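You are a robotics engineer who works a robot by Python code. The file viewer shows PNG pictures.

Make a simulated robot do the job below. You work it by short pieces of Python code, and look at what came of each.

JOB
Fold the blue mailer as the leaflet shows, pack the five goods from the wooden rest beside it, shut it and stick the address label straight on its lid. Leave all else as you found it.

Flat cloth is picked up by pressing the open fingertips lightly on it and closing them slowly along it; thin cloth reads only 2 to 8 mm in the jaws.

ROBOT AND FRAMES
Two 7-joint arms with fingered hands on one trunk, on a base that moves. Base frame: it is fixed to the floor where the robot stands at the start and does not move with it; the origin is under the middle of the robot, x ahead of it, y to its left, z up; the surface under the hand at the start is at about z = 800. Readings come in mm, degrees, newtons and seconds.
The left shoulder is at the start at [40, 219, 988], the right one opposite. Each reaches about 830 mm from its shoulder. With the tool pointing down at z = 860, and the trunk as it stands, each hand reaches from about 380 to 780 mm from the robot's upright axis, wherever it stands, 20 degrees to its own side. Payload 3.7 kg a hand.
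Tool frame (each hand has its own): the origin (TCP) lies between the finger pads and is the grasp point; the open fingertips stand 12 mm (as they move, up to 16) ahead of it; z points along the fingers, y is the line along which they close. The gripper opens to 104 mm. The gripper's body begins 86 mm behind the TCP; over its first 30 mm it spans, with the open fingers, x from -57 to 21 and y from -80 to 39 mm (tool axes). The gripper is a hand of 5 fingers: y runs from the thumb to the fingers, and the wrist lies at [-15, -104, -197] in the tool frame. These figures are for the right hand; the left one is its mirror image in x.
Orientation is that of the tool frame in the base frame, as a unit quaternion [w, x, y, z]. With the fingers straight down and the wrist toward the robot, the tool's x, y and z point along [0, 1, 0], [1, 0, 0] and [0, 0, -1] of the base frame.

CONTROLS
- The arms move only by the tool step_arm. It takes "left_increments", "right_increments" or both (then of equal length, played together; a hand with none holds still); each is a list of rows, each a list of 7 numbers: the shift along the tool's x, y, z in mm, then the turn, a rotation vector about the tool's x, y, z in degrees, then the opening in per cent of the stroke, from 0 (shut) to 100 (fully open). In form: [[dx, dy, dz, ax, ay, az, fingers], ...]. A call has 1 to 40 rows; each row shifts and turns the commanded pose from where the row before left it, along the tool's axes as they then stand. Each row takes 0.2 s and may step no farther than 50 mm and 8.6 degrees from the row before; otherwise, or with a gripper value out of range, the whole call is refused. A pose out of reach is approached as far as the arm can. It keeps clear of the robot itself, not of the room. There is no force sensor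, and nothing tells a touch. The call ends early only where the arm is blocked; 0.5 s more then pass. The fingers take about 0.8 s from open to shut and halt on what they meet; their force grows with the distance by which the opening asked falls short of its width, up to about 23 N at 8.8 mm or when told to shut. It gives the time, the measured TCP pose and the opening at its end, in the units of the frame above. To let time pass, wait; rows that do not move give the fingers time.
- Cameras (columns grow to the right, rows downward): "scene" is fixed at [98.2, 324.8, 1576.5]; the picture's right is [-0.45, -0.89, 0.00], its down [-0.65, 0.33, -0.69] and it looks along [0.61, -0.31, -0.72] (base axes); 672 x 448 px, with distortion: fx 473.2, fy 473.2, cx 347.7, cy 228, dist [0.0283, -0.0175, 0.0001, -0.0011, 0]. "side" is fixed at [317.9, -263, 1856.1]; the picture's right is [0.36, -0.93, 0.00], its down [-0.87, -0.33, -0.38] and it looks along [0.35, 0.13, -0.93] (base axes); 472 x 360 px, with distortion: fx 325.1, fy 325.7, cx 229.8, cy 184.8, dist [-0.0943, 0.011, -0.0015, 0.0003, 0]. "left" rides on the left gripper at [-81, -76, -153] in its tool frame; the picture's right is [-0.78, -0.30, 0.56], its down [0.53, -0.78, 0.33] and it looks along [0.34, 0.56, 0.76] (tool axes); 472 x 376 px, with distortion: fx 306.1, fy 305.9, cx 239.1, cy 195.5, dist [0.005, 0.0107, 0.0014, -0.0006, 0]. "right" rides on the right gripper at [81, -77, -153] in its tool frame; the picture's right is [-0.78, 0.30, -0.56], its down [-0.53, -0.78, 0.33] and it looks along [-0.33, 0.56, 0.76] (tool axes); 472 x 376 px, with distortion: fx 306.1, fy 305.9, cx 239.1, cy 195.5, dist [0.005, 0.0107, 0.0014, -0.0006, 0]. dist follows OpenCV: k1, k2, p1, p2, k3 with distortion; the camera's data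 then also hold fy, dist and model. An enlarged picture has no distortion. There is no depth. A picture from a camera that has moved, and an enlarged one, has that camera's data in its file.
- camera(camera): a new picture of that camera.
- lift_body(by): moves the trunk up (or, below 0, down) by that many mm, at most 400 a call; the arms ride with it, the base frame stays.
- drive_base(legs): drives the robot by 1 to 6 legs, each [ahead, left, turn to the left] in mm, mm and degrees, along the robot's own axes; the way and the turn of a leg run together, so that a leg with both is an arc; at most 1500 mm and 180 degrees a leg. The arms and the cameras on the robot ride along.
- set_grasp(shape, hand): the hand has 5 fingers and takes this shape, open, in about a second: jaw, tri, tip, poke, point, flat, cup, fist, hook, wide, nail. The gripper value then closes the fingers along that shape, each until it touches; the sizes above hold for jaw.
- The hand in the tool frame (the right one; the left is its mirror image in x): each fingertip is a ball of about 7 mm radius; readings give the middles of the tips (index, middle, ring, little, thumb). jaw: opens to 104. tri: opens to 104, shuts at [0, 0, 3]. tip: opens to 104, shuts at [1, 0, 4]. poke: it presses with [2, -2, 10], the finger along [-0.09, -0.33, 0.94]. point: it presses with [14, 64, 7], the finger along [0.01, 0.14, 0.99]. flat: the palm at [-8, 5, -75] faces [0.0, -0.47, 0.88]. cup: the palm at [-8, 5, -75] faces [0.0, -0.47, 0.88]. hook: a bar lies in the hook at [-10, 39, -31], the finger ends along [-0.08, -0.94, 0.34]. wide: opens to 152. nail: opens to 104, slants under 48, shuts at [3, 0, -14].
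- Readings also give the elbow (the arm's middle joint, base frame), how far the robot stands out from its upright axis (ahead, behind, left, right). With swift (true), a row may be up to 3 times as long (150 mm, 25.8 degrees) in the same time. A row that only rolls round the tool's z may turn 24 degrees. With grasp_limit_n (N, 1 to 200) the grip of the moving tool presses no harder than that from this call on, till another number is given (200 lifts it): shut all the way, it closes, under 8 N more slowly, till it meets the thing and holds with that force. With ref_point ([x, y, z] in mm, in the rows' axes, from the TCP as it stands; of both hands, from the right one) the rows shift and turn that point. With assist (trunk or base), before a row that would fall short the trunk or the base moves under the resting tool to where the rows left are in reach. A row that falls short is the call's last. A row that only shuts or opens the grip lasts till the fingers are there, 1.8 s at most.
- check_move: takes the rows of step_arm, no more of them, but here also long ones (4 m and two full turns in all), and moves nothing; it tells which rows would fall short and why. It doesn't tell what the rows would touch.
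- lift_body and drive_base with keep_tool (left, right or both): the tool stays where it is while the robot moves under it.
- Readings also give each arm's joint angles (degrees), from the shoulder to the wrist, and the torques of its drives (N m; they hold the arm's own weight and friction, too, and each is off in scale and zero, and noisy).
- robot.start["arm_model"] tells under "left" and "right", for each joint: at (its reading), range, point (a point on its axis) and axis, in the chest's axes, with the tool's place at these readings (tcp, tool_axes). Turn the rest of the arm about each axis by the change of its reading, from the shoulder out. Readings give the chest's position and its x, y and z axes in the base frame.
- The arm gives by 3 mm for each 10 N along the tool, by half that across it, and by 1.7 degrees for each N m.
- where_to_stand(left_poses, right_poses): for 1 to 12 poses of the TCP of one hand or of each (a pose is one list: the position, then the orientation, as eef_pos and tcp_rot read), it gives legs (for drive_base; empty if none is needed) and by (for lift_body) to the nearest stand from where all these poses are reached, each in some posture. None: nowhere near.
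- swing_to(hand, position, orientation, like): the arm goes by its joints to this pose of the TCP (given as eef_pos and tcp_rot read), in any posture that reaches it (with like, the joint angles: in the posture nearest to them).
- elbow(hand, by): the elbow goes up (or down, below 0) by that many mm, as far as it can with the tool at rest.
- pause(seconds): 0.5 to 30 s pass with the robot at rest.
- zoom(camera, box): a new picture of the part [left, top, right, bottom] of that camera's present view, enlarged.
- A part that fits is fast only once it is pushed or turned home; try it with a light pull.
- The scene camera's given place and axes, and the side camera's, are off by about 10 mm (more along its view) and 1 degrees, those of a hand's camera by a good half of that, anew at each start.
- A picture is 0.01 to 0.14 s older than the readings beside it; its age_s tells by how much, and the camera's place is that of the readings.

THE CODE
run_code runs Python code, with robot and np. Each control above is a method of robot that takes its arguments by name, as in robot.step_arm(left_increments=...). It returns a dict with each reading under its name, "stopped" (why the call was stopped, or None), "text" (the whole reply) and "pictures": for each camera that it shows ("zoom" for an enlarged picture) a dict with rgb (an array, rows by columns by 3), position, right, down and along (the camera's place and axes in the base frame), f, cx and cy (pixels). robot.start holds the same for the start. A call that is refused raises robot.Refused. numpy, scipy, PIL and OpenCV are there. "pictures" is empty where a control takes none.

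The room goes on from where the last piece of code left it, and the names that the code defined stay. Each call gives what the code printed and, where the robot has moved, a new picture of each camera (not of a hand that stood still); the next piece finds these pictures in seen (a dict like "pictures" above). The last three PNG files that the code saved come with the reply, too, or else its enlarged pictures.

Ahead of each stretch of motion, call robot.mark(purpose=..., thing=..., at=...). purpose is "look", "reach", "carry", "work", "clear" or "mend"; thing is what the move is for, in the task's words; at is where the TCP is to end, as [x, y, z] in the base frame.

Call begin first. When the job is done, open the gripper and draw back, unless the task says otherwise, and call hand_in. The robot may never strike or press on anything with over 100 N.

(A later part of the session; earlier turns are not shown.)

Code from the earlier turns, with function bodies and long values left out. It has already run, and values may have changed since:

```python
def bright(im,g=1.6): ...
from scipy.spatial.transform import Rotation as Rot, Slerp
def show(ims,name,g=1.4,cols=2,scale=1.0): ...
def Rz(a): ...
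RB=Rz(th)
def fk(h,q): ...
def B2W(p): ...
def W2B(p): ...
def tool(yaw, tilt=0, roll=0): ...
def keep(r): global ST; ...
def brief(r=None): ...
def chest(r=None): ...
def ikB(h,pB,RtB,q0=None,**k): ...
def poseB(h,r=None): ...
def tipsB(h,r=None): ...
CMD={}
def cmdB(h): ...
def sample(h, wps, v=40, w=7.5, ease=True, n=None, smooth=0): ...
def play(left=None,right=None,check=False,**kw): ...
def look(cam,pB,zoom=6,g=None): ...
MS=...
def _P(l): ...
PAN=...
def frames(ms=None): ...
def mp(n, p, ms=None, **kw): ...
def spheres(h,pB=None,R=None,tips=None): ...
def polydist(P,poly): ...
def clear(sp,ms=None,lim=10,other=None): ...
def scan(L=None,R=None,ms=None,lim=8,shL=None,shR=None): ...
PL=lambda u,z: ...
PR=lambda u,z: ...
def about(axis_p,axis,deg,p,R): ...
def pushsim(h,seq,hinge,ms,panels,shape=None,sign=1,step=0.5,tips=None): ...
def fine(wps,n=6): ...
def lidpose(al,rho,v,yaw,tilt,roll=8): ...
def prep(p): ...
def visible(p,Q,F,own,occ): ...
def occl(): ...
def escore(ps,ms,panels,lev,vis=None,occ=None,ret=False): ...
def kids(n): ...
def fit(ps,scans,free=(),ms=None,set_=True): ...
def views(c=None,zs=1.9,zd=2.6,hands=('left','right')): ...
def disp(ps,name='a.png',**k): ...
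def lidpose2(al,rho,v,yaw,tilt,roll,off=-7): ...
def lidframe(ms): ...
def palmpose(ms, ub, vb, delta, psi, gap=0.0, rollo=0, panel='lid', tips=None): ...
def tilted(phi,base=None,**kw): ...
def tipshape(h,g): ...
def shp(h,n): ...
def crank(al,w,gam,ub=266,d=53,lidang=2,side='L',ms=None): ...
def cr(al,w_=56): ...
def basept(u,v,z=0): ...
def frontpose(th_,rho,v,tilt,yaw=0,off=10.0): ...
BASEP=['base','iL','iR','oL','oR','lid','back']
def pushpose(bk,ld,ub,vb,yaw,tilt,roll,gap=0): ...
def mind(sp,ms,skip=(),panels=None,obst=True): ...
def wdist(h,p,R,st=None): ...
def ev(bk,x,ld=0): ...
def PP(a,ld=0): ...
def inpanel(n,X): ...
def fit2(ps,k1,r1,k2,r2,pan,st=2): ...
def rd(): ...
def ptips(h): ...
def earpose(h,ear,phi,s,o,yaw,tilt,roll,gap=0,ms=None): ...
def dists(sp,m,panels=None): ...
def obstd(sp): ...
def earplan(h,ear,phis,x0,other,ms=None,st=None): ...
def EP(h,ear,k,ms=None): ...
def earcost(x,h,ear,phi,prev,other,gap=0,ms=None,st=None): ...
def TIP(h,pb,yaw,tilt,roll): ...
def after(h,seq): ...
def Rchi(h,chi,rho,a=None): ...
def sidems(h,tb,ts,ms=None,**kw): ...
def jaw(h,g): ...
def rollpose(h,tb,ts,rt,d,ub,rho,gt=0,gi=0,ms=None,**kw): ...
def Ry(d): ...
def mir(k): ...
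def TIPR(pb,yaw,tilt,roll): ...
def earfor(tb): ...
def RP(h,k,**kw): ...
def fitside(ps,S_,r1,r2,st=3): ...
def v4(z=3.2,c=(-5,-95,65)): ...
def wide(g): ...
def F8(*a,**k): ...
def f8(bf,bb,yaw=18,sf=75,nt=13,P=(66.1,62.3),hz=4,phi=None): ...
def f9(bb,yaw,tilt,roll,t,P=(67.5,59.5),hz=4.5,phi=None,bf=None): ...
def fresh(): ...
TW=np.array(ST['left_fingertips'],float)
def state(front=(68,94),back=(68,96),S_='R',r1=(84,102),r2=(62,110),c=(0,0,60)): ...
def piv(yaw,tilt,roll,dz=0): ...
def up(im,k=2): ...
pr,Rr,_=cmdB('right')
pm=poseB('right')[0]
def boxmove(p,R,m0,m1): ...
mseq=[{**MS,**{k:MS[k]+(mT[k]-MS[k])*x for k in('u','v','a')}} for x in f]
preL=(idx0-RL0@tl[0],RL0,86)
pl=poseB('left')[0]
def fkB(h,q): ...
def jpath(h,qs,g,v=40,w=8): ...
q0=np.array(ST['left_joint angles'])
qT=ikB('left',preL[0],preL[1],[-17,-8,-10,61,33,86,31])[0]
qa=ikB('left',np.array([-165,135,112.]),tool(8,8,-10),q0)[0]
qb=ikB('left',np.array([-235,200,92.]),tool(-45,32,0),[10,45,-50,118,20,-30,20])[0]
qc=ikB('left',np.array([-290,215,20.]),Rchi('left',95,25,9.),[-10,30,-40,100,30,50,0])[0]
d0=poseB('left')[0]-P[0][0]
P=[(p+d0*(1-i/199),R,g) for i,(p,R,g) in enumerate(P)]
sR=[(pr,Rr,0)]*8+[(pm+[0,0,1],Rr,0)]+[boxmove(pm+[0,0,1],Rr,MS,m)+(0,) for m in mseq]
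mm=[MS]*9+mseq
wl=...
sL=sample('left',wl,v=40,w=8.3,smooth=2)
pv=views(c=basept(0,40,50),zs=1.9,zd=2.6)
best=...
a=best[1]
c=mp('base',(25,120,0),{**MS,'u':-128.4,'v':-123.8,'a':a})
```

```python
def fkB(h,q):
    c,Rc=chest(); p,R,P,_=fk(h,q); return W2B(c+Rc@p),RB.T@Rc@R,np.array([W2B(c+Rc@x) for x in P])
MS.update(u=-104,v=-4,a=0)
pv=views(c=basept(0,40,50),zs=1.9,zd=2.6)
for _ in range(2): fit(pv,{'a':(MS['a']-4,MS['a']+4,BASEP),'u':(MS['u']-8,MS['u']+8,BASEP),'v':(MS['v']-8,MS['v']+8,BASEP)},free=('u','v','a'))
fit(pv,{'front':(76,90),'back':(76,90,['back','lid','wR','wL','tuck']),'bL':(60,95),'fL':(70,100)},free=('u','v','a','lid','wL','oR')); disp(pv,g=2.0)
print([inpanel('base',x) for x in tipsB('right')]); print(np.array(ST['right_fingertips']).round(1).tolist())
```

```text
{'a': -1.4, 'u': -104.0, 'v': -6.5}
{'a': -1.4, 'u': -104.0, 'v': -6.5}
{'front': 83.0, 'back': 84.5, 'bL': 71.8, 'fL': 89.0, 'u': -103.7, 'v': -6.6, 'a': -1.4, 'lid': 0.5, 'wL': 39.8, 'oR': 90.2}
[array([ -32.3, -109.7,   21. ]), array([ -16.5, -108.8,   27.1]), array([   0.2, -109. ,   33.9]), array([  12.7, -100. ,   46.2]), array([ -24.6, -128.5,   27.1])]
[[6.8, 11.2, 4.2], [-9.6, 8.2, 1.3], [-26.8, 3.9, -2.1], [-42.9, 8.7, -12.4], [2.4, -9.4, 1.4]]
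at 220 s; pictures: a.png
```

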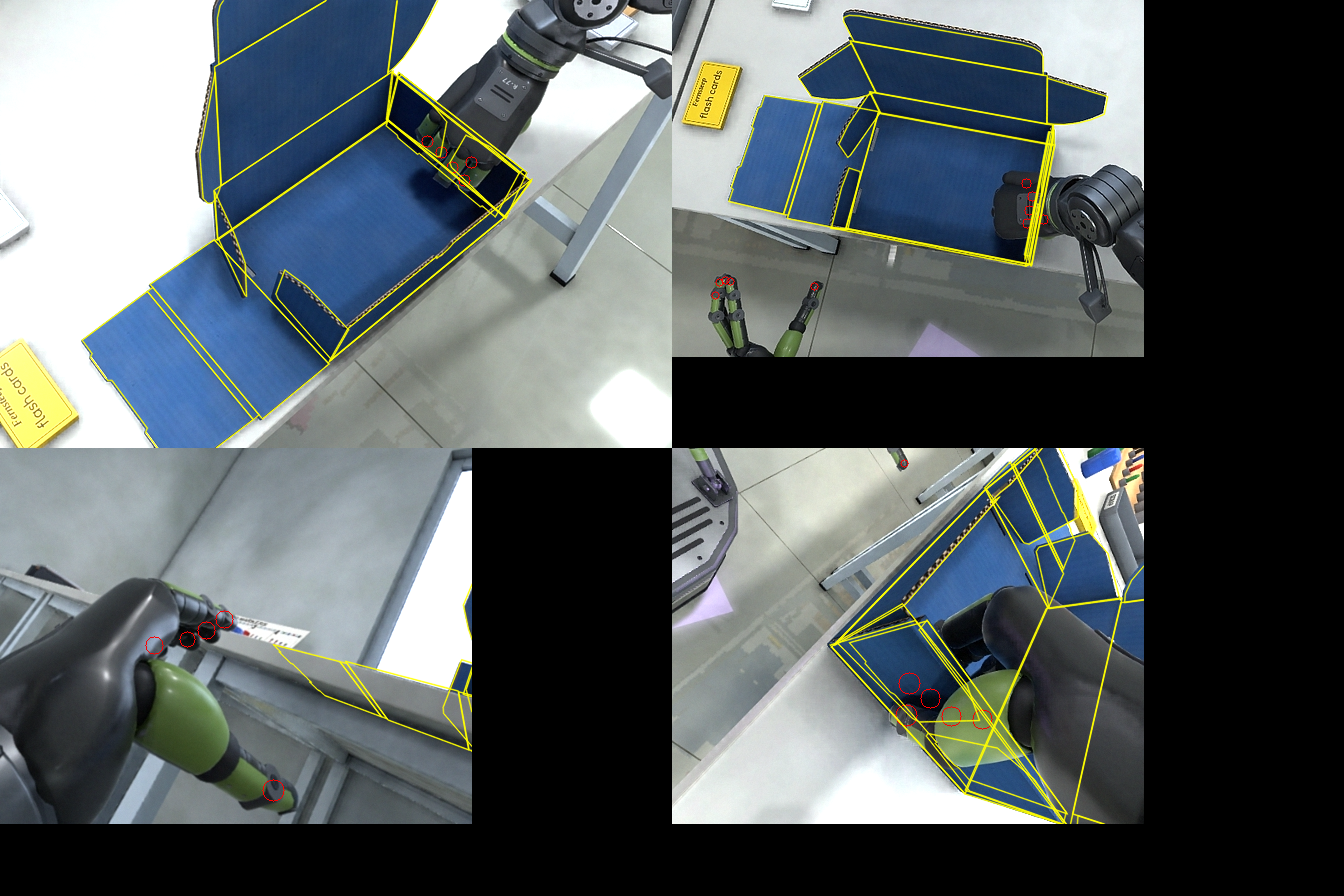

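```python
pc,Rc,_=cmdB('right')
sR=sample('right',[(pc+[-8,3,-0.5],Rz(np.radians(13))@Rc,0)],v=10,w=2.6)
play(right=sR,check=True)
play(right=sR); brief()
MS.update(a=8,u=-130,v=-3)
pv=views(c=basept(0,40,50),zs=1.9,zd=2.6)
def findbox(pv,piv_b,piv_B,rng,pan=BASEP):
    pp=[prep(p) for p in pv]; occ=occl(); best=None
    for a in np.arange(*rng,0.5):
        c=np.array(piv_B[:2])-(Rz(np.radians(a))@[*piv_b[:2],0])[:2]; s_=escore(pp,{**MS,'a':a,'u':c[0],'v':c[1]},pan,1,occ=occ)
        if best is None or s_>best[0]: best=(s_,a,c)
    MS.update(a=float(best[1]),u=float(best[2][0]),v=float(best[2][1]))
    fit(pv,{'u':(MS['u']-6,MS['u']+6,pan),'v':(MS['v']-6,MS['v']+6,pan),'a':(MS['a']-2,MS['a']+2,pan)},free=('u','v','a'))
findbox(pv,(-25,-119),poseB('right')[0],(-2,15))
fit(pv,{},free=('u','v','a','front','back','lid','wL','bL','fL')); disp(pv,g=2.0)
```

```text
every row is in reach
right fingertips at the last pose, as now bent (base frame): [[430.0, -177.0, 821.0], [445.0, -169.0, 827.0], [460.0, -162.0, 834.0], [468.0, -150.0, 846.0], [445.0, -190.0, 827.0]]
right at [-136.1 -121.6   26.6] err [ 0.3 -0.9  0.4] ang [ 0.  -0.  -0.1] gap 7.7
left B [-261.7  213.9  -66.4] gap 97.7 jaw q [-13.0, -1.0, -18.0, 54.0, 40.0, 94.0, 26.0] tq [1.63, -1.71, -1.81, 3.08, -0.36, 0.47, 0.07]
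right B [-136.1 -121.6   26.6] gap 7.7 jaw q [68.0, 42.0, -83.0, 93.0, 97.0, -63.0, -74.0] tq [13.56, -0.29, 4.51, 2.81, 0.44, -0.45, -0.04]
t 221.4 base [-34.1, -153.8, 11.5] chest [-29.2, -150.7, 1174.2]
{'u': -137.0, 'v': -1.7, 'a': 12.2}
{'u': -138.1, 'v': -1.2, 'a': 12.3, 'front': 84.0, 'back': 83.5, 'lid': 0.5, 'wL': 41.0, 'bL': 72.5, 'fL': 89.8}
at 221 s; pictures: scene, right, side, a.png
```

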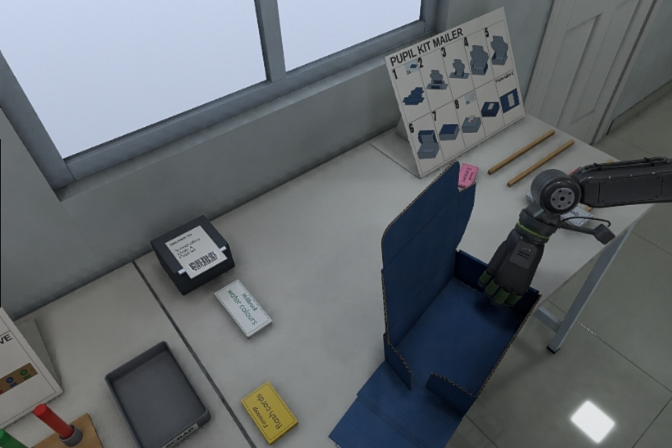

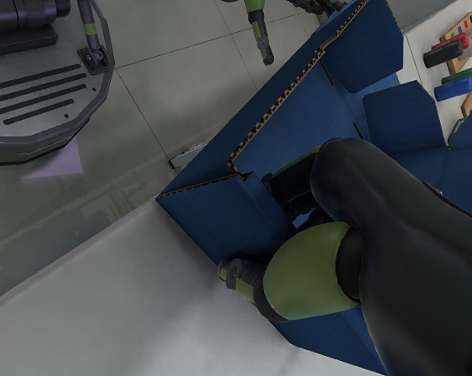

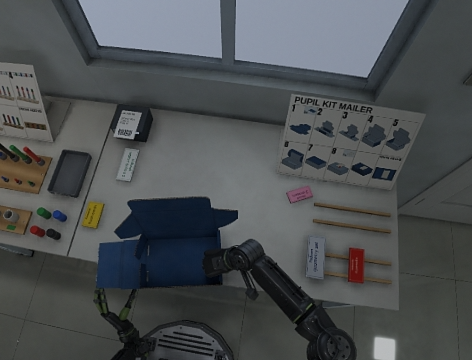

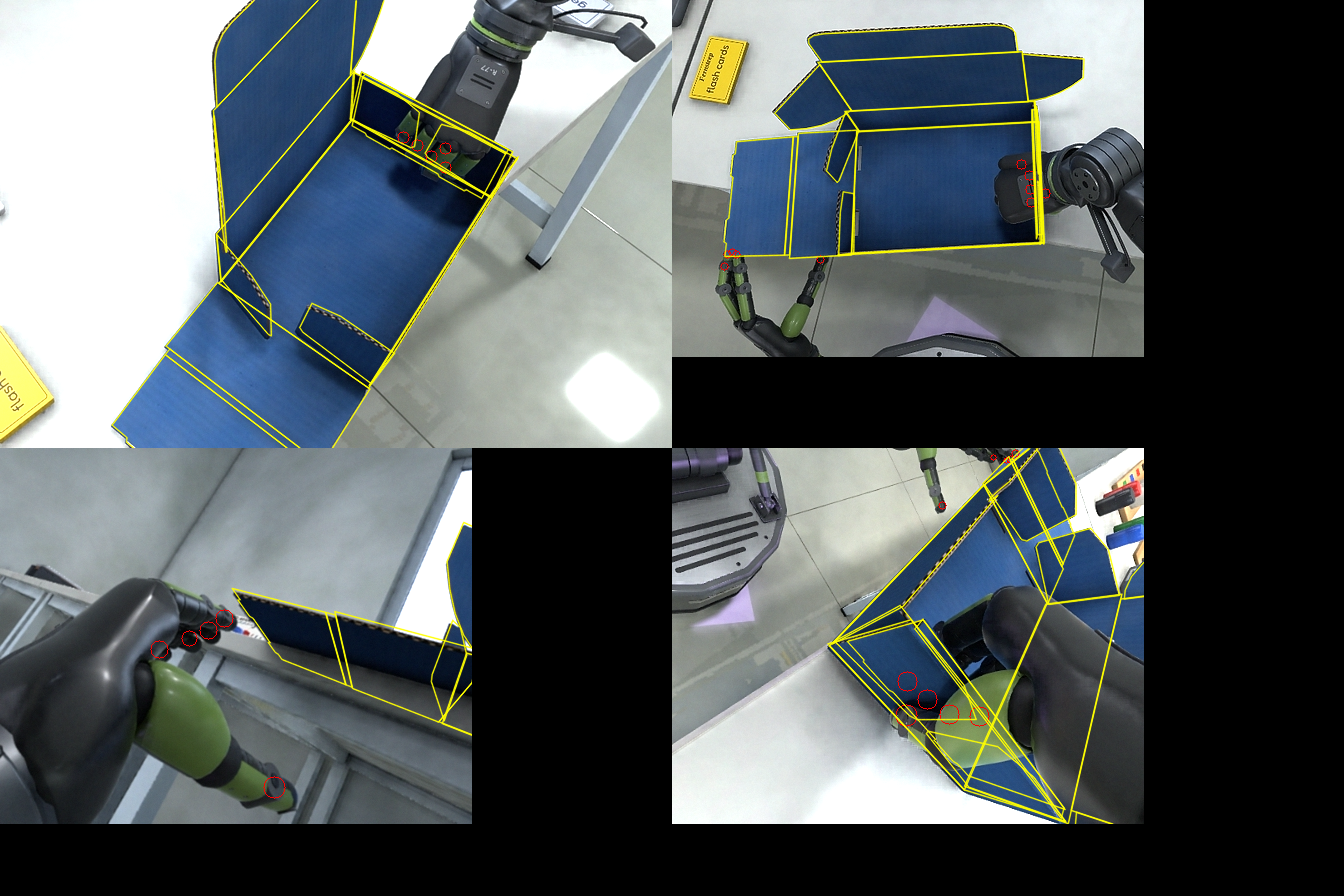

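```python
pc,Rc,_=cmdB('right'); Ra=Rz(np.radians(MS['a']))
robot.mark(purpose='clear',thing='right side wall of the mailer',at=B2W(pc+Ra@[0,4,8]).tolist())
play(right=[(pc+Ra@[0,1.5,1],Rc,16),(pc+Ra@[0,3,4],Rc,30),(pc+Ra@[0,4,8],Rc,36)]); brief()
ps=[look('scene',basept(0,-114,25),5),look('side',basept(0,-110,40),5),look('right',basept(-40,-118,45),1.2),look('right',basept(-74,-118,70),3)]
fit(views(c=basept(0,40,50),zs=1.9,zd=2.6),{},free=('u','v','a','front','back'))
show([bright(p['rgb'],2.4) for p in ps],'b.png',g=1)
```

```text
right at [-136.9 -116.5   33.3] err [ 0.3  0.4 -0.9] ang [-0.1  0.1 -0.1] gap 37.5
left B [-261.7  213.9  -66.4] gap 97.7 jaw q [-13.0, -1.0, -18.0, 54.0, 40.0, 94.0, 26.0] tq [2.02, -1.54, -1.95, 2.85, -0.4, 0.47, 0.07]
right B [-136.9 -116.5   33.3] gap 37.5 jaw q [68.0, 41.0, -83.0, 93.0, 97.0, -64.0, -72.0] tq [16.22, -0.74, 6.2, 2.55, 0.44, 0.13, 0.1]
t 223.1 base [-34.1, -153.8, 11.5] chest [-29.1, -150.7, 1174.2]
{'u': -138.4, 'v': 2.4, 'a': 11.9, 'front': 85.2, 'back': 84.0}
at 223 s; pictures: scene, right, side, b.png
```

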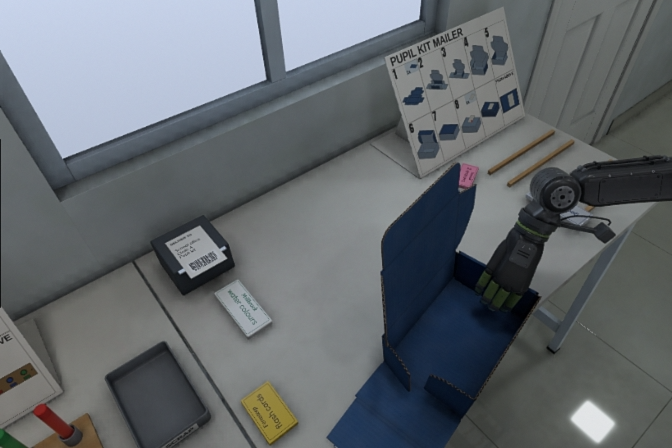

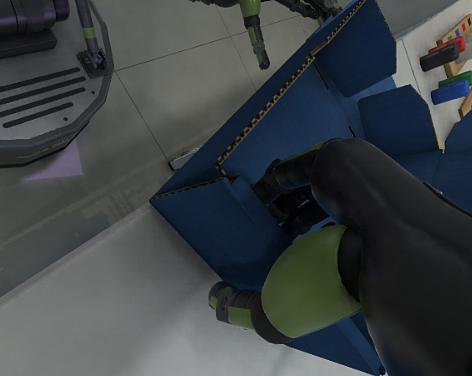

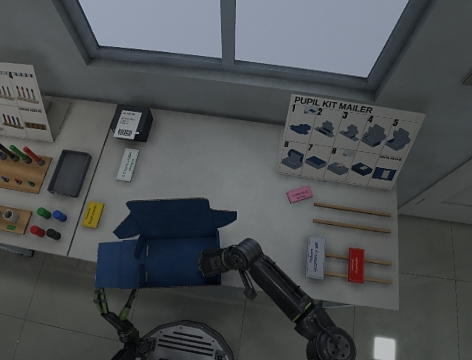

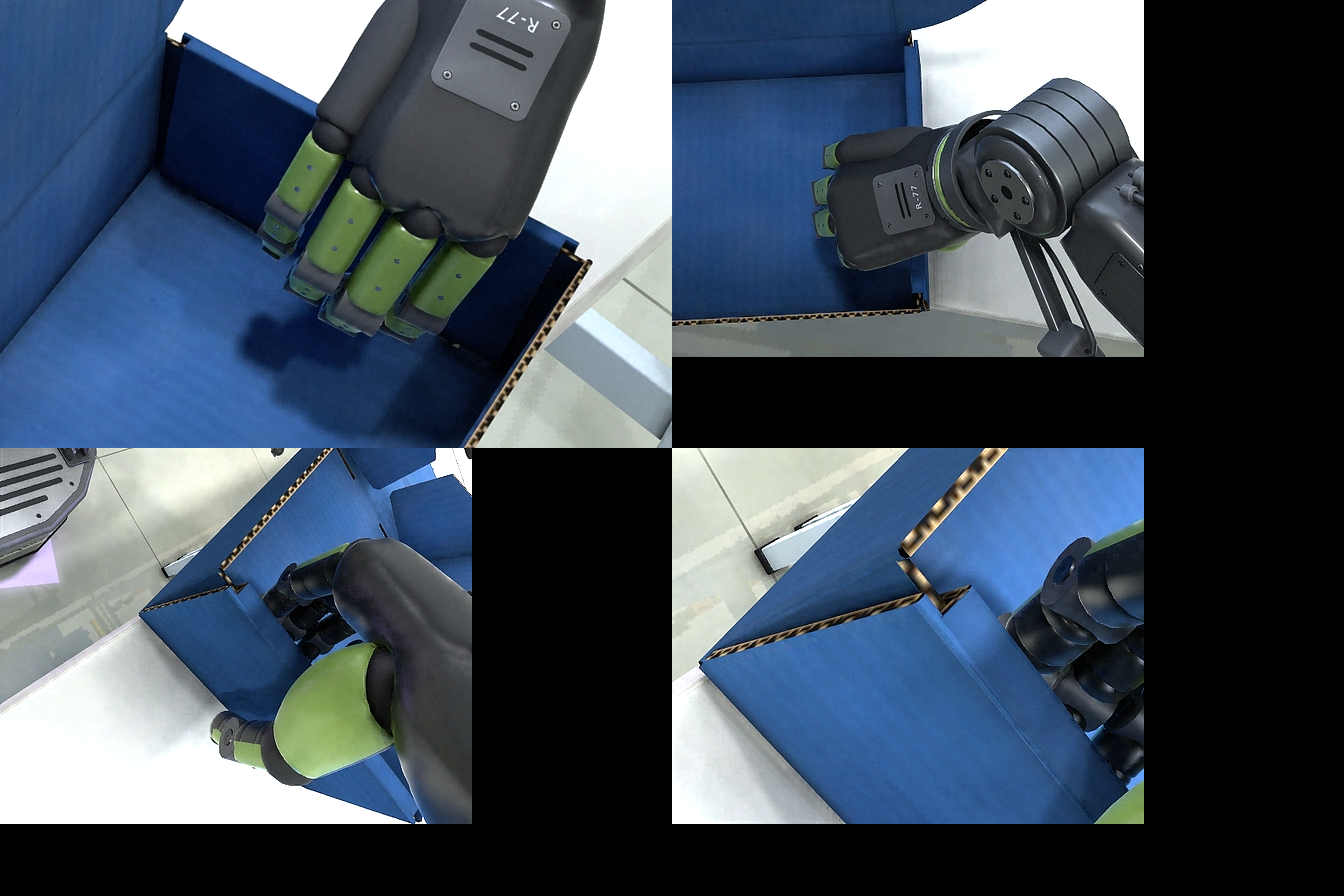

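```python
from scipy.optimize import brentq, fsolve
def link(tb,ts,d,off=8.0):
    a1=np.radians(tb); a2=np.radians(tb+ts/2); a3=np.radians(tb+ts)
    c2=np.array([78.6*np.cos(a1)+6.5*np.cos(a2),78.6*np.sin(a1)+6.5*np.sin(a2)]); e=np.array([np.cos(a3),np.sin(a3)]); n=np.array([-e[1],e[0]])
    return c2+d*e-off*n,e,n,c2
def simside(Ps,mu=0.3,kb=0.006,kt=0.0062):
    tb=ts=0.; mb=mt=0.; d=Ps[0][0]-85.1; out=[]
    M=lambda th,mx,k:k*(th-max(0,0.55*(max(mx,th)-13)))
    def force(tb,ts,d):
        P,e,n,c2=link(tb,ts,d,0); c1=78.6*np.array([np.cos(np.radians(tb)),np.sin(np.radians(tb))]); cm=(c1+c2)/2; cr=lambda r,f:r[0]*f[1]-r[1]*f[0]
        A=np.array([[cr(P,n),cr(P,e)],[cr(P-cm,n),cr(P-cm,e)]])/1000; A[1,1]=0
        return np.linalg.solve(A,[M(tb,mb,kb),M(ts/2,mt,kt)])
    for P in Ps:
        def slip(b):
            x=fsolve(lambda x:link(b,x[0],x[1])[0]-P,[ts,d]); return x
        def res(b): s_,d_=slip(b); N,T=force(b,s_,d_); return N,T,s_,d_
        # scan tb: stay as near the old d as the friction cone allows
        c=[]
        for b in np.arange(max(0,tb-8),tb+8,0.25):
            N,T,s_,d_=res(b)
            if N>0 and abs(T)<=mu*N and s_>=0: c.append((abs(d_-d),b,s_,d_,N))
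        if c: _,tb,ts,d,N=min(c); mb=max(mb,tb); mt=max(mt,ts/2)
        else: N=0
        out.append((tb,ts,d,N))
    return np.array(out)
def wingclear(tb,ts):
    m=sidems('left',tb,ts); F=frames(m); Q=np.vstack([np.linspace([76,208,0],[73.5,283.6,0],20),np.linspace([73.5,283.6,0],[50,283.6,0],6),np.linspace([57,286.6,0],[28,286.6,0],6)])@F['iL'][0].T+F['iL'][1]
    L=(Q-F['wL'][1])@F['wL'][0]; return polydist(L,PAN['wL'][2]).min()
KP=[(0,0,68),(14,16,68),(24,34,68),(30,54,66),(31,74,64),(28,94,62),(28,108,60)]
Ps=np.vstack([np.linspace(link(*a)[0],link(*b)[0],9)[1:] for a,b in zip(KP,KP[1:])])
for mu,kt in((0.3,0.0062),(0.35,0.0045),(0.2,0.008)):
    o=simside(Ps,mu,kt=kt); print(mu,kt)
    for r in o[3::4]: print('  ',r.round(1),'total',round(r[0]+r[1]),'far',(link(r[0],r[1],75.5,0)[0]+[122.9,0]).round(0),'wing',round(wingclear(r[0],r[1]),1))
```

```text
0.3 0.0062
   [ 5.8  5.1 65.2  0. ] total 11 far [282.  23.] wing 110.9
   [15.5 12.8 67.7  0.6] total 28 far [271.  59.] wing 98.8
   [23.2 16.3 64.2  0.7] total 40 far [259.  82.] wing 88.6
   [31.5 18.5 64.6  0.8] total 50 far [243. 103.] wing 77.3
   [37.8 21.9 58.7  1.1] total 60 far [227. 118.] wing 66.4
   [44.5 25.  55.3  1.3] total 70 far [209. 131.] wing 47.4
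   [50.  24.9 47.7  1.5] total 75 far [196. 139.] wing 32.8
   [55.8 25.2 41.1  1.8] total 81 far [181. 146.] wing 16.7
   [60.2 22.6 32.   2. ] total 83 far [173. 149.] wing 8.4
   [65.2 18.8 23.3  2.2] total 84 far [165. 153.] wing 0.5
   [69.5 14.  16.5  2.2] total 83 far [160. 155.] wing 0.5
   [71.2 13.5 13.1  0. ] total 85 far [156. 156.] wing 0.0
0.35 0.0045
   [ 7.   8.3 64.9  0.3] total 15 far [280.  31.] wing 109.3
   [13.8 16.5 68.1  0.5] total 30 far [270.  59.] wing 100.7
   [20.5 22.2 65.   0.7] total 43 far [258.  82.] wing 91.9
   [29.  23.9 65.4  0.8] total 53 far [242. 103.] wing 80.2
   [29.2 39.8 63.4  1.1] total 69 far [223. 114.] wing 66.8
   [32.8 49.1 63.3  1.2] total 82 far [203. 123.] wing 44.6
   [31.  63.2 63.3  1.5] total 94 far [188. 122.] wing 30.3
   [31.5 73.3 63.4  1.6] total 105 far [173. 120.] wing 17.0
   [28.8 84.8 63.3  1.8] total 114 far [164. 113.] wing 11.0
   [27.  94.9 63.4  2. ] total 122 far [155. 106.] wing 7.6
   [ 26.  102.5  63.4   2.1] total 129 far [148. 100.] wing 6.5
   [ 25.8 109.4  63.2   2.2] total 135 far [141.  94.] wing 5.4
0.2 0.008
   [ 0.  0. 67.  0.] total 0 far [284.   0.] wing 117.7
   [ 0.  0. 67.  0.] total 0 far [284.   0.] wing 117.7
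   [ 0.  0. 67.  0.] total 0 far [284.   0.] wing 117.7
   [ 0.  0. 67.  0.] total 0 far [284.   0.] wing 117.7
   [ 0.  0. 67.  0.] total 0 far [284.   0.] wing 117.7
   [ 0.  0. 67.  0.] total 0 far [284.   0.] wing 117.7
   [ 0.  0. 67.  0.] total 0 far [284.   0.] wing 117.7
   [ 0.  0. 67.  0.] total 0 far [284.   0.] wing 117.7
   [ 0.  0. 67.  0.] total 0 far [284.   0.] wing 117.7
   [ 0.  0. 67.  0.] total 0 far [284.   0.] wing 117.7
   [ 0.  0. 67.  0.] total 0 far [284.   0.] wing 117.7
   [ 0.  0. 67.  0.] total 0 far [284.   0.] wing 117.7
at 223 s; pictures: none, as the robot has not moved
```

```python
def twopt(h,I,T,zd):
    # I,T: ball centres (B frame); zd: wished finger direction
    L=np.linalg.norm(I-T); g=brentq(lambda g:np.linalg.norm(jaw(h,g)[0]-jaw(h,g)[4])-L,0,100) if 17<L<117 else (0 if L<=17 else 100)
    t=jaw(h,g); c=(t[0]-t[4])/np.linalg.norm(t[0]-t[4]); e=(I-T)/L
    def basis(a,z): z=z-a*(z@a); z/=np.linalg.norm(z); return np.stack([a,z,np.cross(a,z)],1)
    R=basis(e,np.array(zd,float))@basis(c,np.array([0,0,1.])).T; return I-R@t[0],R,g
Ra=Rz(np.radians(MS['a']))
def curl(tb,ts,r,d,ub=-44,gt=0,gi=0,zd=(1,0,0),ut=None):
    m=sidems('left',tb,ts); T=mp('oL',(ub if ut is None else ut,122.9+r,10+gt),m); I=mp('iL',(ub,208+d,-8.8-gi),m)
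    zz=Rz(np.radians(MS['a']))@np.array(zd,float); return twopt('left',I,T,zz)+(m,)
KC=[dict(tb=0,ts=0,r=55,d=34,ub=-104,gt=7,gi=8),dict(tb=0,ts=0,r=55,d=34,gt=7,gi=7),dict(tb=7,ts=10,r=55,d=36,gt=1),dict(tb=9,ts=40,r=55,d=42,gt=1),dict(tb=10,ts=70,r=55,d=50,gt=3),dict(tb=10,ts=95,r=54,d=56,gt=5),dict(tb=11,ts=116,r=52,d=60,gt=6)]
q=np.array(ST['left_joint angles'])
RHh=tool(90+MS['a'],1.8)@Ry(-15); t=jaw('right',70); pRH=basept(-12,-40,0); pRH[2]=7.2-(t@RHh.T)[:,2].min(); spR=spheres('right',pRH,RHh,t); print(clear(spR,MS,16),ikB('right',pRH,RHh)[0].round(0))
for k in KC:
    p,R,g,m=curl(**k); q,e=ikB('left',p,R,q); y=Ra.T@R[:,1]
    print(k['tb'],k['ts'],p.round(0),round(g),'chi',round(np.degrees(np.arctan2(y[2],y[1]))),q.round(0),round(float(e),1),clear(spheres('left',p,R,jaw('left',g)),m,8,spR),round(wingclear(k['tb'],k['ts'])))
```

```text
{'base:i2': 13.3, 'base:i3': -0.3, 'base:m3': 4.2, 'base:r3': 11.5, 'base:t2': 14.8, 'base:t3': -1.3, 'fR:t1': 8.1, 'fR:t2': 12.1, 'oR:t1': 10.5, 'oR:t2': 14.5, 'tR:t1': 8.9, 'tR:t2': 13.3, 'iR:t1': 3.2, 'iR:t2': 7.2, 'iR:t3': 10.5, 'table:t3': 0.2} [ 61.  37. -82.  96.  89. -47. -58.]
0 0 [-286.  184.   -3.] 56 chi -33 [-33.  -5. -31. 109.  88.  72.  28.] 0.0 {} 118
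0 0 [-228.  197.   -2.] 56 chi -32 [-23.  -4. -28. 106.  95.  71.  22.] 0.0 {'iL:i3': 6.9} 118
7 10 [-228.  198.   12.] 52 chi -9 [-20.  -3. -30.  99.  82.  79.  13.] 0.0 {'oL:t2': 7.9, 'oL:t3': 2.0, 'iL:i1': 4.5, 'iL:i2': 2.8, 'iL:i3': -0.2} 109
9 40 [-228.  197.   27.] 52 chi 13 [-18.  -0. -31.  94.  70.  83.   2.] 0.0 {'oL:t2': 4.0, 'oL:t3': 2.0, 'iL:i1': 6.6, 'iL:i2': 4.6, 'iL:i3': -0.2} 105
10 70 [-226.  188.   41.] 47 chi 37 [-17.   2. -32.  90.  58.  85. -11.] 0.0 {'oL:t2': 0.8, 'oL:t3': 2.8, 'iL:i2': 6.1, 'iL:i3': -0.2} 70
10 95 [-224.  176.   48.] 40 chi 58 [-17.   6. -32.  87.  48.  83. -23.] 0.0 {'oL:t1': 6.8, 'oL:t2': -3.9, 'oL:t3': -0.4, 'iL:i2': 7.1, 'iL:i3': -0.2} 40
11 116 [-221.  164.   49.] 31 chi 80 [-17.  10. -32.  88.  39.  78. -37.] 0.0 {'oL:t1': 5.7, 'oL:t2': -8.7, 'oL:t3': -3.5, 'iL:i2': 7.6, 'iL:i3': -0.2} 24
at 223 s; pictures: none, as the robot has not moved
```

```python
def side2(tb,ts,d,ub,ut,r,n,zd=(1,0,0),gi=0):
    m=sidems('left',tb,ts); T=mp('oL',(ut,122.9+r,n),m); I=mp('iL',(ub,208+d,-8.8-gi),m)
    return twopt('left',I,T,Rz(np.radians(MS['a']))@np.array(zd,float))+(m,)
KC=[(0,0,34,-104,-104,55,17,(1,0,0),8),(0,0,34,-46,-46,55,17,(1,0,0),7),(7,10,36,-44,-46,55,11),(9,40,42,-42,-49,55,12),(10,70,50,-38,-54,55,13),(11,95,55,-34,-60,55,14),
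    (15,112,57,-32,-76,57,14,(1,0,-0.3)),(23,112,57,-32,-99,62,2,(1,-0.1,-0.5))]
KD=[(28,110,57,-32,-97,64,-17,(1,-0.3,-0.5)),(30,108,56,-31,-60,62,-15,(1,-0.7,-0.6)),(36,106,55,-30,-44,60,-11,(1,-0.9,-0.6)),(48,99,54,-29,-36,60,-11,(1,-1,-0.6)),(62,92,53,-28,-32,59,-11,(1,-1,-0.7)),(77,85,52,-28,-29,58,-11,(1,-1,-0.9)),(88,84,50,-28,-27,58,-11,(1,-1,-1.1))]
t=jaw('right',62); pRH=basept(-12,-33,0); pRH[2]=7.4-(t@RHh.T)[:,2].min(); spR=spheres('right',pRH,RHh,t); print(clear(spR,MS,16))
q=np.array(ST['left_joint angles']); Rp=None
for k in KC+KD:
    p,R,g,m=side2(*k); q,e=ikB('left',p,R,q); t=jaw('left',g); m['bL']=max(72,np.interp(k[0],[55,90],[72,90]))
    print(k[:2],p.round(0),round(g),'turn',0 if Rp is None else round(np.degrees(Rot.from_matrix(Rp.T@R).magnitude())),q.round(0),round(float(e),1),'th',inpanel('base',p+R@t[4]).round(0),{k:v for k,v in clear(spheres('left',p,R,t),m,7,spR).items() if k!='iL:i3'},round(wingclear(k[0],k[1]))); Rp=R
```

```text
{'base:i2': 12.7, 'base:i3': -0.1, 'base:m2': 15.6, 'base:m3': 4.3, 'base:r3': 11.8, 'base:t2': 14.8, 'base:t3': -1.0, 'iR:t1': 12.0, 'iR:t2': 16.0, 'table:t3': 0.5}
(0, 0) [-286.  184.   -3.] 56 turn 0 [-33.  -5. -31. 109.  88.  72.  28.] 0.0 th [-104.  178.   17.] {} 118
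(0, 0) [-230.  196.   -2.] 56 turn 1 [-23.  -4. -28. 106.  95.  72.  23.] 0.0 th [-46. 178.  17.] {} 118
(7, 10) [-229.  198.   12.] 52 turn 23 [-21.  -2. -30. 100.  82.  78.  14.] 0.0 th [-46. 176.  18.] {'oL:t3': 2.0, 'iL:i1': 4.6, 'iL:i2': 3.0} 109
(9, 40) [-229.  196.   28.] 52 turn 22 [-21.   3. -32.  98.  73.  78.   2.] 0.0 th [-49. 175.  20.] {'oL:t2': 5.5, 'oL:t3': 3.0, 'iL:i2': 5.4} 105
(10, 70) [-228.  189.   42.] 49 turn 26 [-24.  10. -32. 103.  66.  71. -17.] 0.0 th [-54. 175.  22.] {'oL:t2': 3.6, 'oL:t3': 4.0} 70
(11, 95) [-226.  176.   50.] 45 turn 26 [-28.  14. -30. 113.  69.  57. -45.] 0.0 th [-60. 174.  24.] {'oL:t2': 4.4, 'oL:t3': 5.0} 38
(15, 112) [-230.  164.   54.] 49 turn 30 [-27.  16. -34. 128.  98.  53. -99.] 0.0 th [-76. 174.  28.] {'oL:t3': 4.8} 20
(23, 112) [-240.  158.   57.] 72 turn 14 [ -25.   25.  -36.  136.  118.   55. -117.] 0.0 th [-99. 179.  26.] {} 9
(28, 110) [-239.  160.   53.] 85 turn 13 [ -27.   36.  -32.  133.  112.   42. -102.] 0.0 th [-97. 187.  15.] {} 2
(30, 108) [-219.  163.   55.] 65 turn 24 [-13.  55. -46. 119.  74.  43. -45.] 0.0 th [-60. 184.  18.] {'oL:t2': 6.1, 'oL:t3': 4.5} 0
(36, 106) [-209.  158.   61.] 57 turn 11 [ -4.  58. -52. 112.  59.  45. -29.] 0.0 th [-44. 178.  26.] {'oL:t3': 0.5} 0
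(48, 99) [-202.  148.   71.] 57 turn 9 [  1.  61. -53. 114.  55.  39. -28.] 0.0 th [-36. 171.  37.] {'oL:t3': 0.5} 0
(62, 92) [-196.  133.   79.] 58 turn 8 [  3.  62. -50. 118.  58.  28. -35.] 0.0 th [-32. 160.  46.] {'oL:t3': 0.5} 0
(77, 85) [-191.  115.   83.] 59 turn 10 [  2.  59. -43. 122.  62.  11. -42.] 0.0 th [-29. 146.  54.] {'oL:t3': 0.5} 1
(88, 84) [-187.  101.   81.] 58 turn 10 [ -0.  52. -33. 126.  53. -11. -37.] 0.0 th [-27. 135.  57.] {'fL:t3': 5.1, 'oL:t3': 0.7} 3
at 223 s; pictures: none, as the robot has not moved
```

```python
KC=[(0,0,34,-104,-104,55,17,(1,0,0),8),(0,0,34,-46,-46,55,17,(1,0,0),7),(7,10,36,-44,-46,55,11),(9,40,42,-43,-49,55,12),(10,70,50,-42,-55,55,13),(11,96,55,-42,-62,55,14),
    (13,116,58,-42,-76,57,14,(1,0,-0.3)),(18,119,59,-42,-97,64,4,(1,-0.1,-0.5))]
KD=[(20,120,59,-42,-97,68,-17,(1,-0.3,-0.5)),(22,120,58,-38,-58,66,-15,(1,-0.7,-0.6)),(32,116,56,-34,-46,62,-11,(1,-0.9,-0.6)),(45,108,55,-31,-37,60,-11,(1,-1,-0.6)),(60,98,53,-29,-32,59,-11,(1,-1,-0.7)),(76,88,52,-28,-29,58,-11,(1,-1,-0.9)),(88,86,50,-28,-27,58,-11,(1,-1,-1.1))]
q=np.array(ST['left_joint angles']); Rp=None
def earclear(tb,ts):
    m=sidems('left',tb,ts); F=frames(m); o=[]
    for e,s in(('bL',1),('fL',-1)):
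        Q=np.vstack([np.linspace([s*155,120.2,0],[s*151.6,169.2,0],12),np.linspace([s*151.6,169.2,0],[s*139.5,194.4,0],8)])@F[e][0].T+F[e][1]; o.append(round(polydist((Q-F['iL'][1])@F['iL'][0],PAN['iL'][2]).min()))
    return o
for k in KC+KD:
    p,R,g,m=side2(*k); q,e=ikB('left',p,R,q); t=jaw('left',g); m['bL']=max(72,np.interp(k[0],[55,90],[72,90]))
    print(k[:2],p.round(0),round(g),'turn',0 if Rp is None else round(np.degrees(Rot.from_matrix(Rp.T@R).magnitude())),q.round(0),'th',inpanel('base',p+R@t[4]).round(0),{k:v for k,v in clear(spheres('left',p,R,t),m,7,spR).items() if k!='iL:i3'},'far',(link(k[0],k[1],75.5,0)[0]+[122.9,0]).round(0),'wing',round(wingclear(k[0],k[1])),'ears',earclear(k[0],k[1])); Rp=R
# approach of both hands
pm=poseB('right')[0]; Rc=cmdB('right')[1]; sl=Slerp([0,1],Rot.from_matrix([Rc,RHh]))
sR=sample('right',[(pm+[0,0,62],sl(0.5).as_matrix(),42),(basept(-17,-80,112),sl(0.9).as_matrix(),55),(pRH+[0,-6,88],RHh,62),(pRH+[0,0,50],RHh,62),(pRH+[0,0,10],RHh,62)],v=36,smooth=1)+[(pRH+[0,0,z],RHh,62) for z in (2,-4,-8)]
for p,R,g in sR: print(p.round(0),clear(spheres('right',p,R,jaw('right',g)),MS,10))
k0=side2(*KC[0])[:3]; pl,Rl,_=cmdB('left'); sl=Slerp([0,1],Rot.from_matrix([Rl,k0[1]]))
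sL=sample('left',[(pl+[-27,-10,15],sl(0.3).as_matrix(),80),k0],n=len(sR),smooth=1)
for p,R,g in sL: print(p.round(0),clear(spheres('left',p,R,jaw('left',g)),MS,12))
play(left=sL,right=sR,check=True)
```

```text
(0, 0) [-286.  184.   -3.] 56 turn 0 [-33.  -5. -31. 109.  88.  72.  28.] th [-104.  178.   17.] {} far [284.   0.] wing 118 ears [94, 110]
(0, 0) [-230.  196.   -2.] 56 turn 1 [-23.  -4. -28. 106.  95.  72.  23.] th [-46. 178.  17.] {} far [284.   0.] wing 118 ears [94, 110]
(7, 10) [-229.  198.   12.] 52 turn 23 [-21.  -2. -30. 100.  82.  78.  14.] th [-46. 176.  18.] {'oL:t3': 2.0, 'iL:i1': 4.6, 'iL:i2': 3.0} far [279.  33.] wing 109 ears [86, 103]
(9, 40) [-230.  196.   28.] 52 turn 22 [-21.   3. -32.  98.  72.  79.   2.] th [-49. 175.  20.] {'oL:t2': 5.4, 'oL:t3': 3.0, 'iL:i2': 5.3} far [256.  72.] wing 105 ears [82, 100]
(10, 70) [-231.  188.   42.] 49 turn 25 [-23.   8. -32. 101.  64.  73. -16.] th [-55. 175.  22.] {'oL:t2': 3.0, 'oL:t3': 3.9} far [218.  93.] wing 70 ears [70, 91]
(11, 96) [-231.  175.   49.] 42 turn 26 [-27.  12. -31. 109.  62.  62. -39.] th [-62. 174.  24.] {'oL:t2': 2.7, 'oL:t3': 4.7} far [181.  93.] wing 37 ears [44, 63]
(13, 116) [-235.  162.   52.] 42 turn 31 [-33.  10. -29. 123.  79.  44. -86.] th [-76. 175.  26.] {'oL:t3': 5.0} far [154.  83.] wing 22 ears [18, 33]
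(18, 119) [-244.  159.   53.] 62 turn 17 [ -30.   22.  -32.  134.  110.   46. -116.] th [-97. 182.  24.] {} far [144.  82.] wing 15 ears [10, 23]
(20, 120) [-245.  162.   44.] 78 turn 13 [-32.  33. -29. 130. 101.  35. -96.] th [-97. 192.   7.] {} far [140.  82.] wing 12 ears [7, 19]
(22, 120) [-222.  165.   46.] 61 turn 25 [-13.  56. -45. 116.  65.  42. -41.] th [-58. 189.  11.] {'oL:t2': 6.3, 'oL:t3': 4.5} far [137.  82.] wing 10 ears [5, 16]
(32, 116) [-212.  158.   56.] 54 turn 8 [ -6.  60. -49. 114.  59.  40. -32.] th [-46. 181.  23.] {'oL:t2': 6.7, 'oL:t3': 0.5} far [126.  88.] wing 2 ears [4, 12]
(45, 108) [-204.  148.   66.] 55 turn 7 [ -1.  61. -50. 115.  55.  35. -30.] th [-37. 173.  34.] {'oL:t3': 0.5} far [110.  96.] wing 1 ears [6, 13]
(60, 98) [-197.  134.   76.] 57 turn 7 [  1.  61. -48. 119.  57.  25. -35.] th [-32. 161.  45.] {'oL:t3': 0.5} far [ 90. 102.] wing 0 ears [6, 12]
(76, 88) [-191.  116.   81.] 59 turn 8 [  0.  58. -40. 123.  60.   8. -40.] th [-29. 147.  53.] {'oL:t3': 0.5} far [ 66. 103.] wing 1 ears [5, 10]
(88, 86) [-187.  101.   80.] 57 turn 10 [ -0.  51. -32. 126.  50. -14. -36.] th [-27. 135.  57.] {'fL:t3': 5.3, 'oL:t3': 0.9} far [46. 91.] wing 3 ears [7, 7]
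[-137. -117.   54.] {}
[-137. -112.   79.] {'oR:t3': 8.6, 'tR:t3': 9.3}
[-138.  -96.   99.] {}
[-140.  -70.  105.] {}
[-142.  -46.   95.] {}
[-143.  -35.   69.] {}
[-143.  -33.   42.] {}
[-143.  -32.   22.] {'base:i3': 9.9, 'base:t3': 9.0}
[-143.  -32.   14.] {'base:i3': 1.9, 'base:m3': 6.3, 'base:t3': 1.0, 'table:t3': 2.5}
[-143.  -32.    8.] {'base:i2': 8.7, 'base:i3': -4.1, 'base:m3': 0.3, 'base:r3': 7.8, 'base:t3': -5.0, 'table:t3': -3.5}
[-143.  -32.    4.] {'base:i2': 4.7, 'base:i3': -7.5, 'base:m2': 7.6, 'base:m3': -3.7, 'base:r3': 3.8, 'base:t2': 6.8, 'base:t3': -9.0, 'table:t3': -7.5}
[-267.  213.  -64.] {}
[-275.  210.  -59.] {}
[-282.  206.  -54.] {}
[-287.  203.  -48.] {}
[-288.  200.  -41.] {}
[-288.  197.  -34.] {}
[-287.  194.  -27.] {}
[-287.  191.  -20.] {}
[-287.  188.  -13.] {}
[-287.  186.   -7.] {}
[-286.  184.   -3.] {}
every row is in reach
left fingertips at the last pose, as now bent (base frame): [[214.0, 137.0, 773.0], [219.0, 129.0, 759.0], [218.0, 120.0, 745.0], [207.0, 101.0, 734.0], [256.0, 42.0, 832.0]]
right fingertips at the last pose, as now bent (base frame): [[402.0, -74.0, 800.0], [417.0, -68.0, 805.0], [430.0, -61.0, 813.0], [441.0, -56.0, 829.0], [428.0, -121.0, 801.0]]
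at 225 s; pictures: scene, side
```

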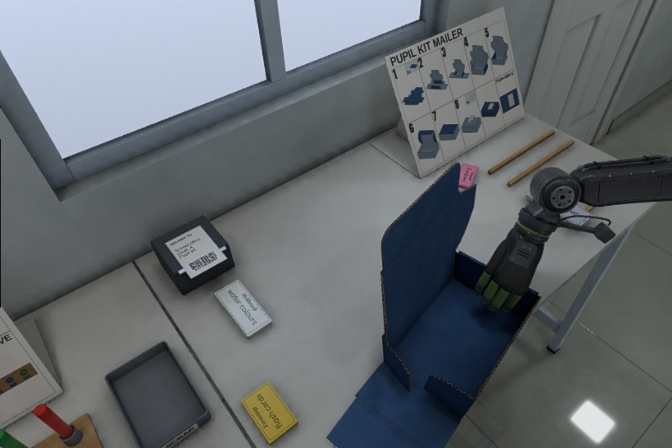

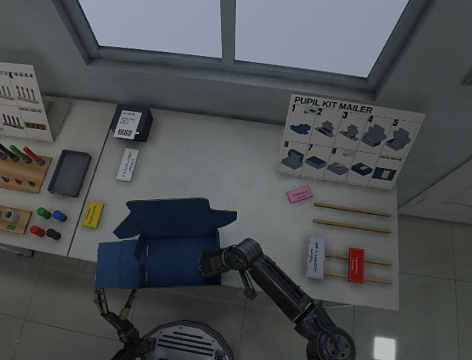

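```python
robot.mark(purpose='reach',thing='floor and left side panel of the mailer',at=B2W(k0[0]).tolist())
play(left=sL,right=sR); brief()
pv=views(c=basept(0,90,40),zs=1.9,zd=2.6); fit(pv,{},free=('u','v','a','front','back','wL','bL','fL','oL')); disp(pv,g=2.0)
T=tipsB('left'); print(inpanel('base',T[0]),inpanel('base',T[4]))
```

```text
left at [-289.5  183.7   -2. ] err [-3.1 -0.3  0.7] ang [ 0.1  0.  -0.3] gap 59.1
right at [-146.1  -29.8   13.1] err [-2.8  2.6  9.5] ang [-0.1 -0.6 -0. ] gap 63.6
left B [-289.5  183.7   -2. ] gap 59.1 jaw q [-23.0, 8.0, -44.0, 110.0, 99.0, 89.0, 29.0] tq [-0.3, -2.53, -2.26, 4.56, -0.94, -0.13, 0.11]
right B [-146.1  -29.8   13.1] gap 63.6 jaw q [62.0, 36.0, -84.0, 97.0, 87.0, -45.0, -56.0] tq [8.57, 0.41, 0.9, 0.24, -0.62, -0.3, -0.12]
t 227.9 base [-34.1, -153.8, 11.5] chest [-33.7, -151.8, 1175.1]
{'u': -141.4, 'v': 4.2, 'a': 11.8, 'front': 85.2, 'back': 83.5, 'wL': 39.2, 'bL': 74.0, 'fL': 92.2, 'oL': 1.2}
[-104.5  241.5  -17.8] [-104.4  175.9   18.9]
at 228 s; pictures: scene, right, left, side, a.png
```

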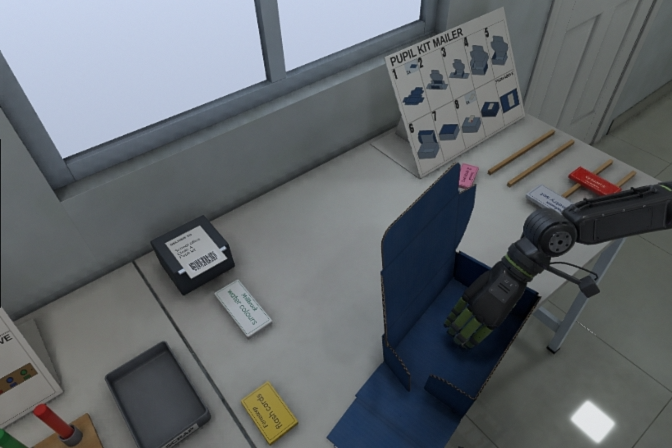

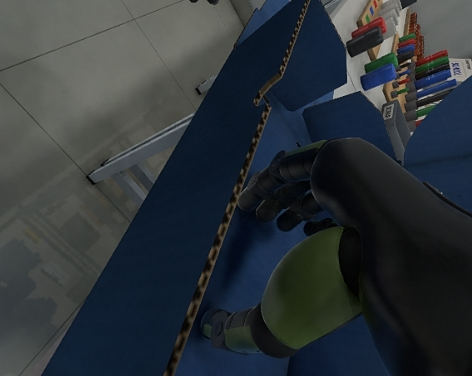

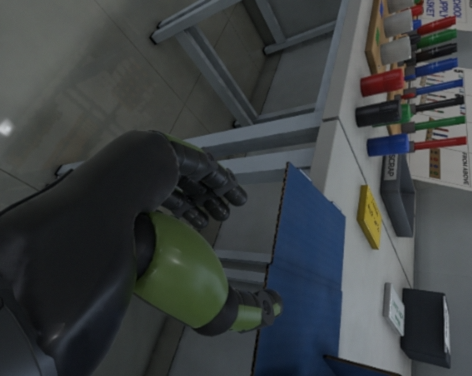

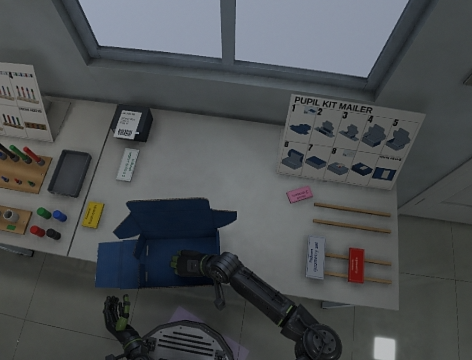

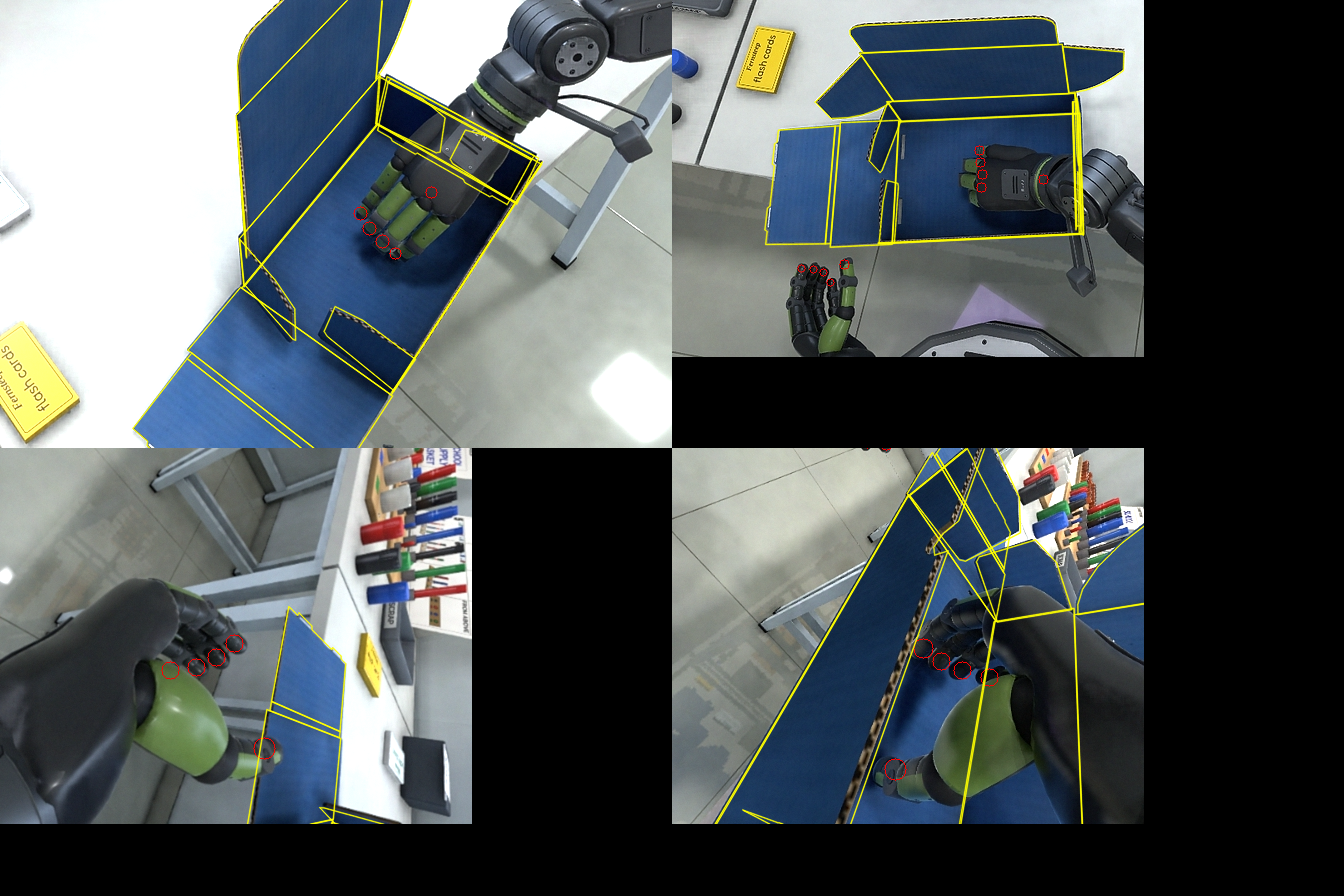

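```python
MS.update(oL=0,front=83.5)
W=[side2(*k)[:3] for k in KC]
s1=sample('left',W[1:2],v=25)
with after('left',s1): s2=sample('left',W[2:6],v=14,w=6.5,smooth=1)
print(len(s1),len(s2)); play(left=s1+s2,check=True)
robot.mark(purpose='work',thing='left inner side panel of the mailer',at=B2W(s2[-1][0]).tolist())
play(left=s1+s2); brief()
MS.update(oL=11,tL=48,iL=48)
pv=views(c=basept(0,140,50),zs=2.3,zd=3.0); fitside(pv,'L',(2,35),(66,112)); fit(pv,{},free=('u','v','a','oL','tL','iL')); disp(pv,g=2.0)
T=tipsB('left'); print(inpanel('iL',T[0]),inpanel('oL',T[4]))
```

```text
4 16
every row is in reach
left fingertips at the last pose, as now bent (base frame): [[297.0, 108.0, 885.0], [290.0, 120.0, 875.0], [280.0, 132.0, 870.0], [264.0, 142.0, 868.0], [286.0, 71.0, 821.0]]
left at [-236.   177.5   51.5] err [-2.2  0.7  2.2] ang [-0.2 -0.3  0.2] gap 44.2
left B [-236.   177.5   51.5] gap 44.2 jaw q [-14.0, 27.0, -52.0, 109.0, 78.0, 82.0, -47.0] tq [1.92, 1.03, -1.31, 3.99, -0.82, -0.38, -0.02]
right B [-147.4  -30.    12.3] gap 61.9 jaw q [62.0, 37.0, -84.0, 97.0, 88.0, -45.0, -56.0] tq [8.78, 0.19, 0.76, 0.51, -0.71, -0.27, -0.07]
t 232.3 base [-34.1, -153.8, 11.5] chest [-31.7, -150.3, 1174.5]
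{'u': -139.7, 'v': 3.0, 'a': 11.9, 'oL': 16.0, 'tL': 44.2, 'iL': 44.0}
[-44.7 257.9  -9.9] [-64.6 182.1  10.3]
at 232 s; pictures: scene, left, side, a.png
```

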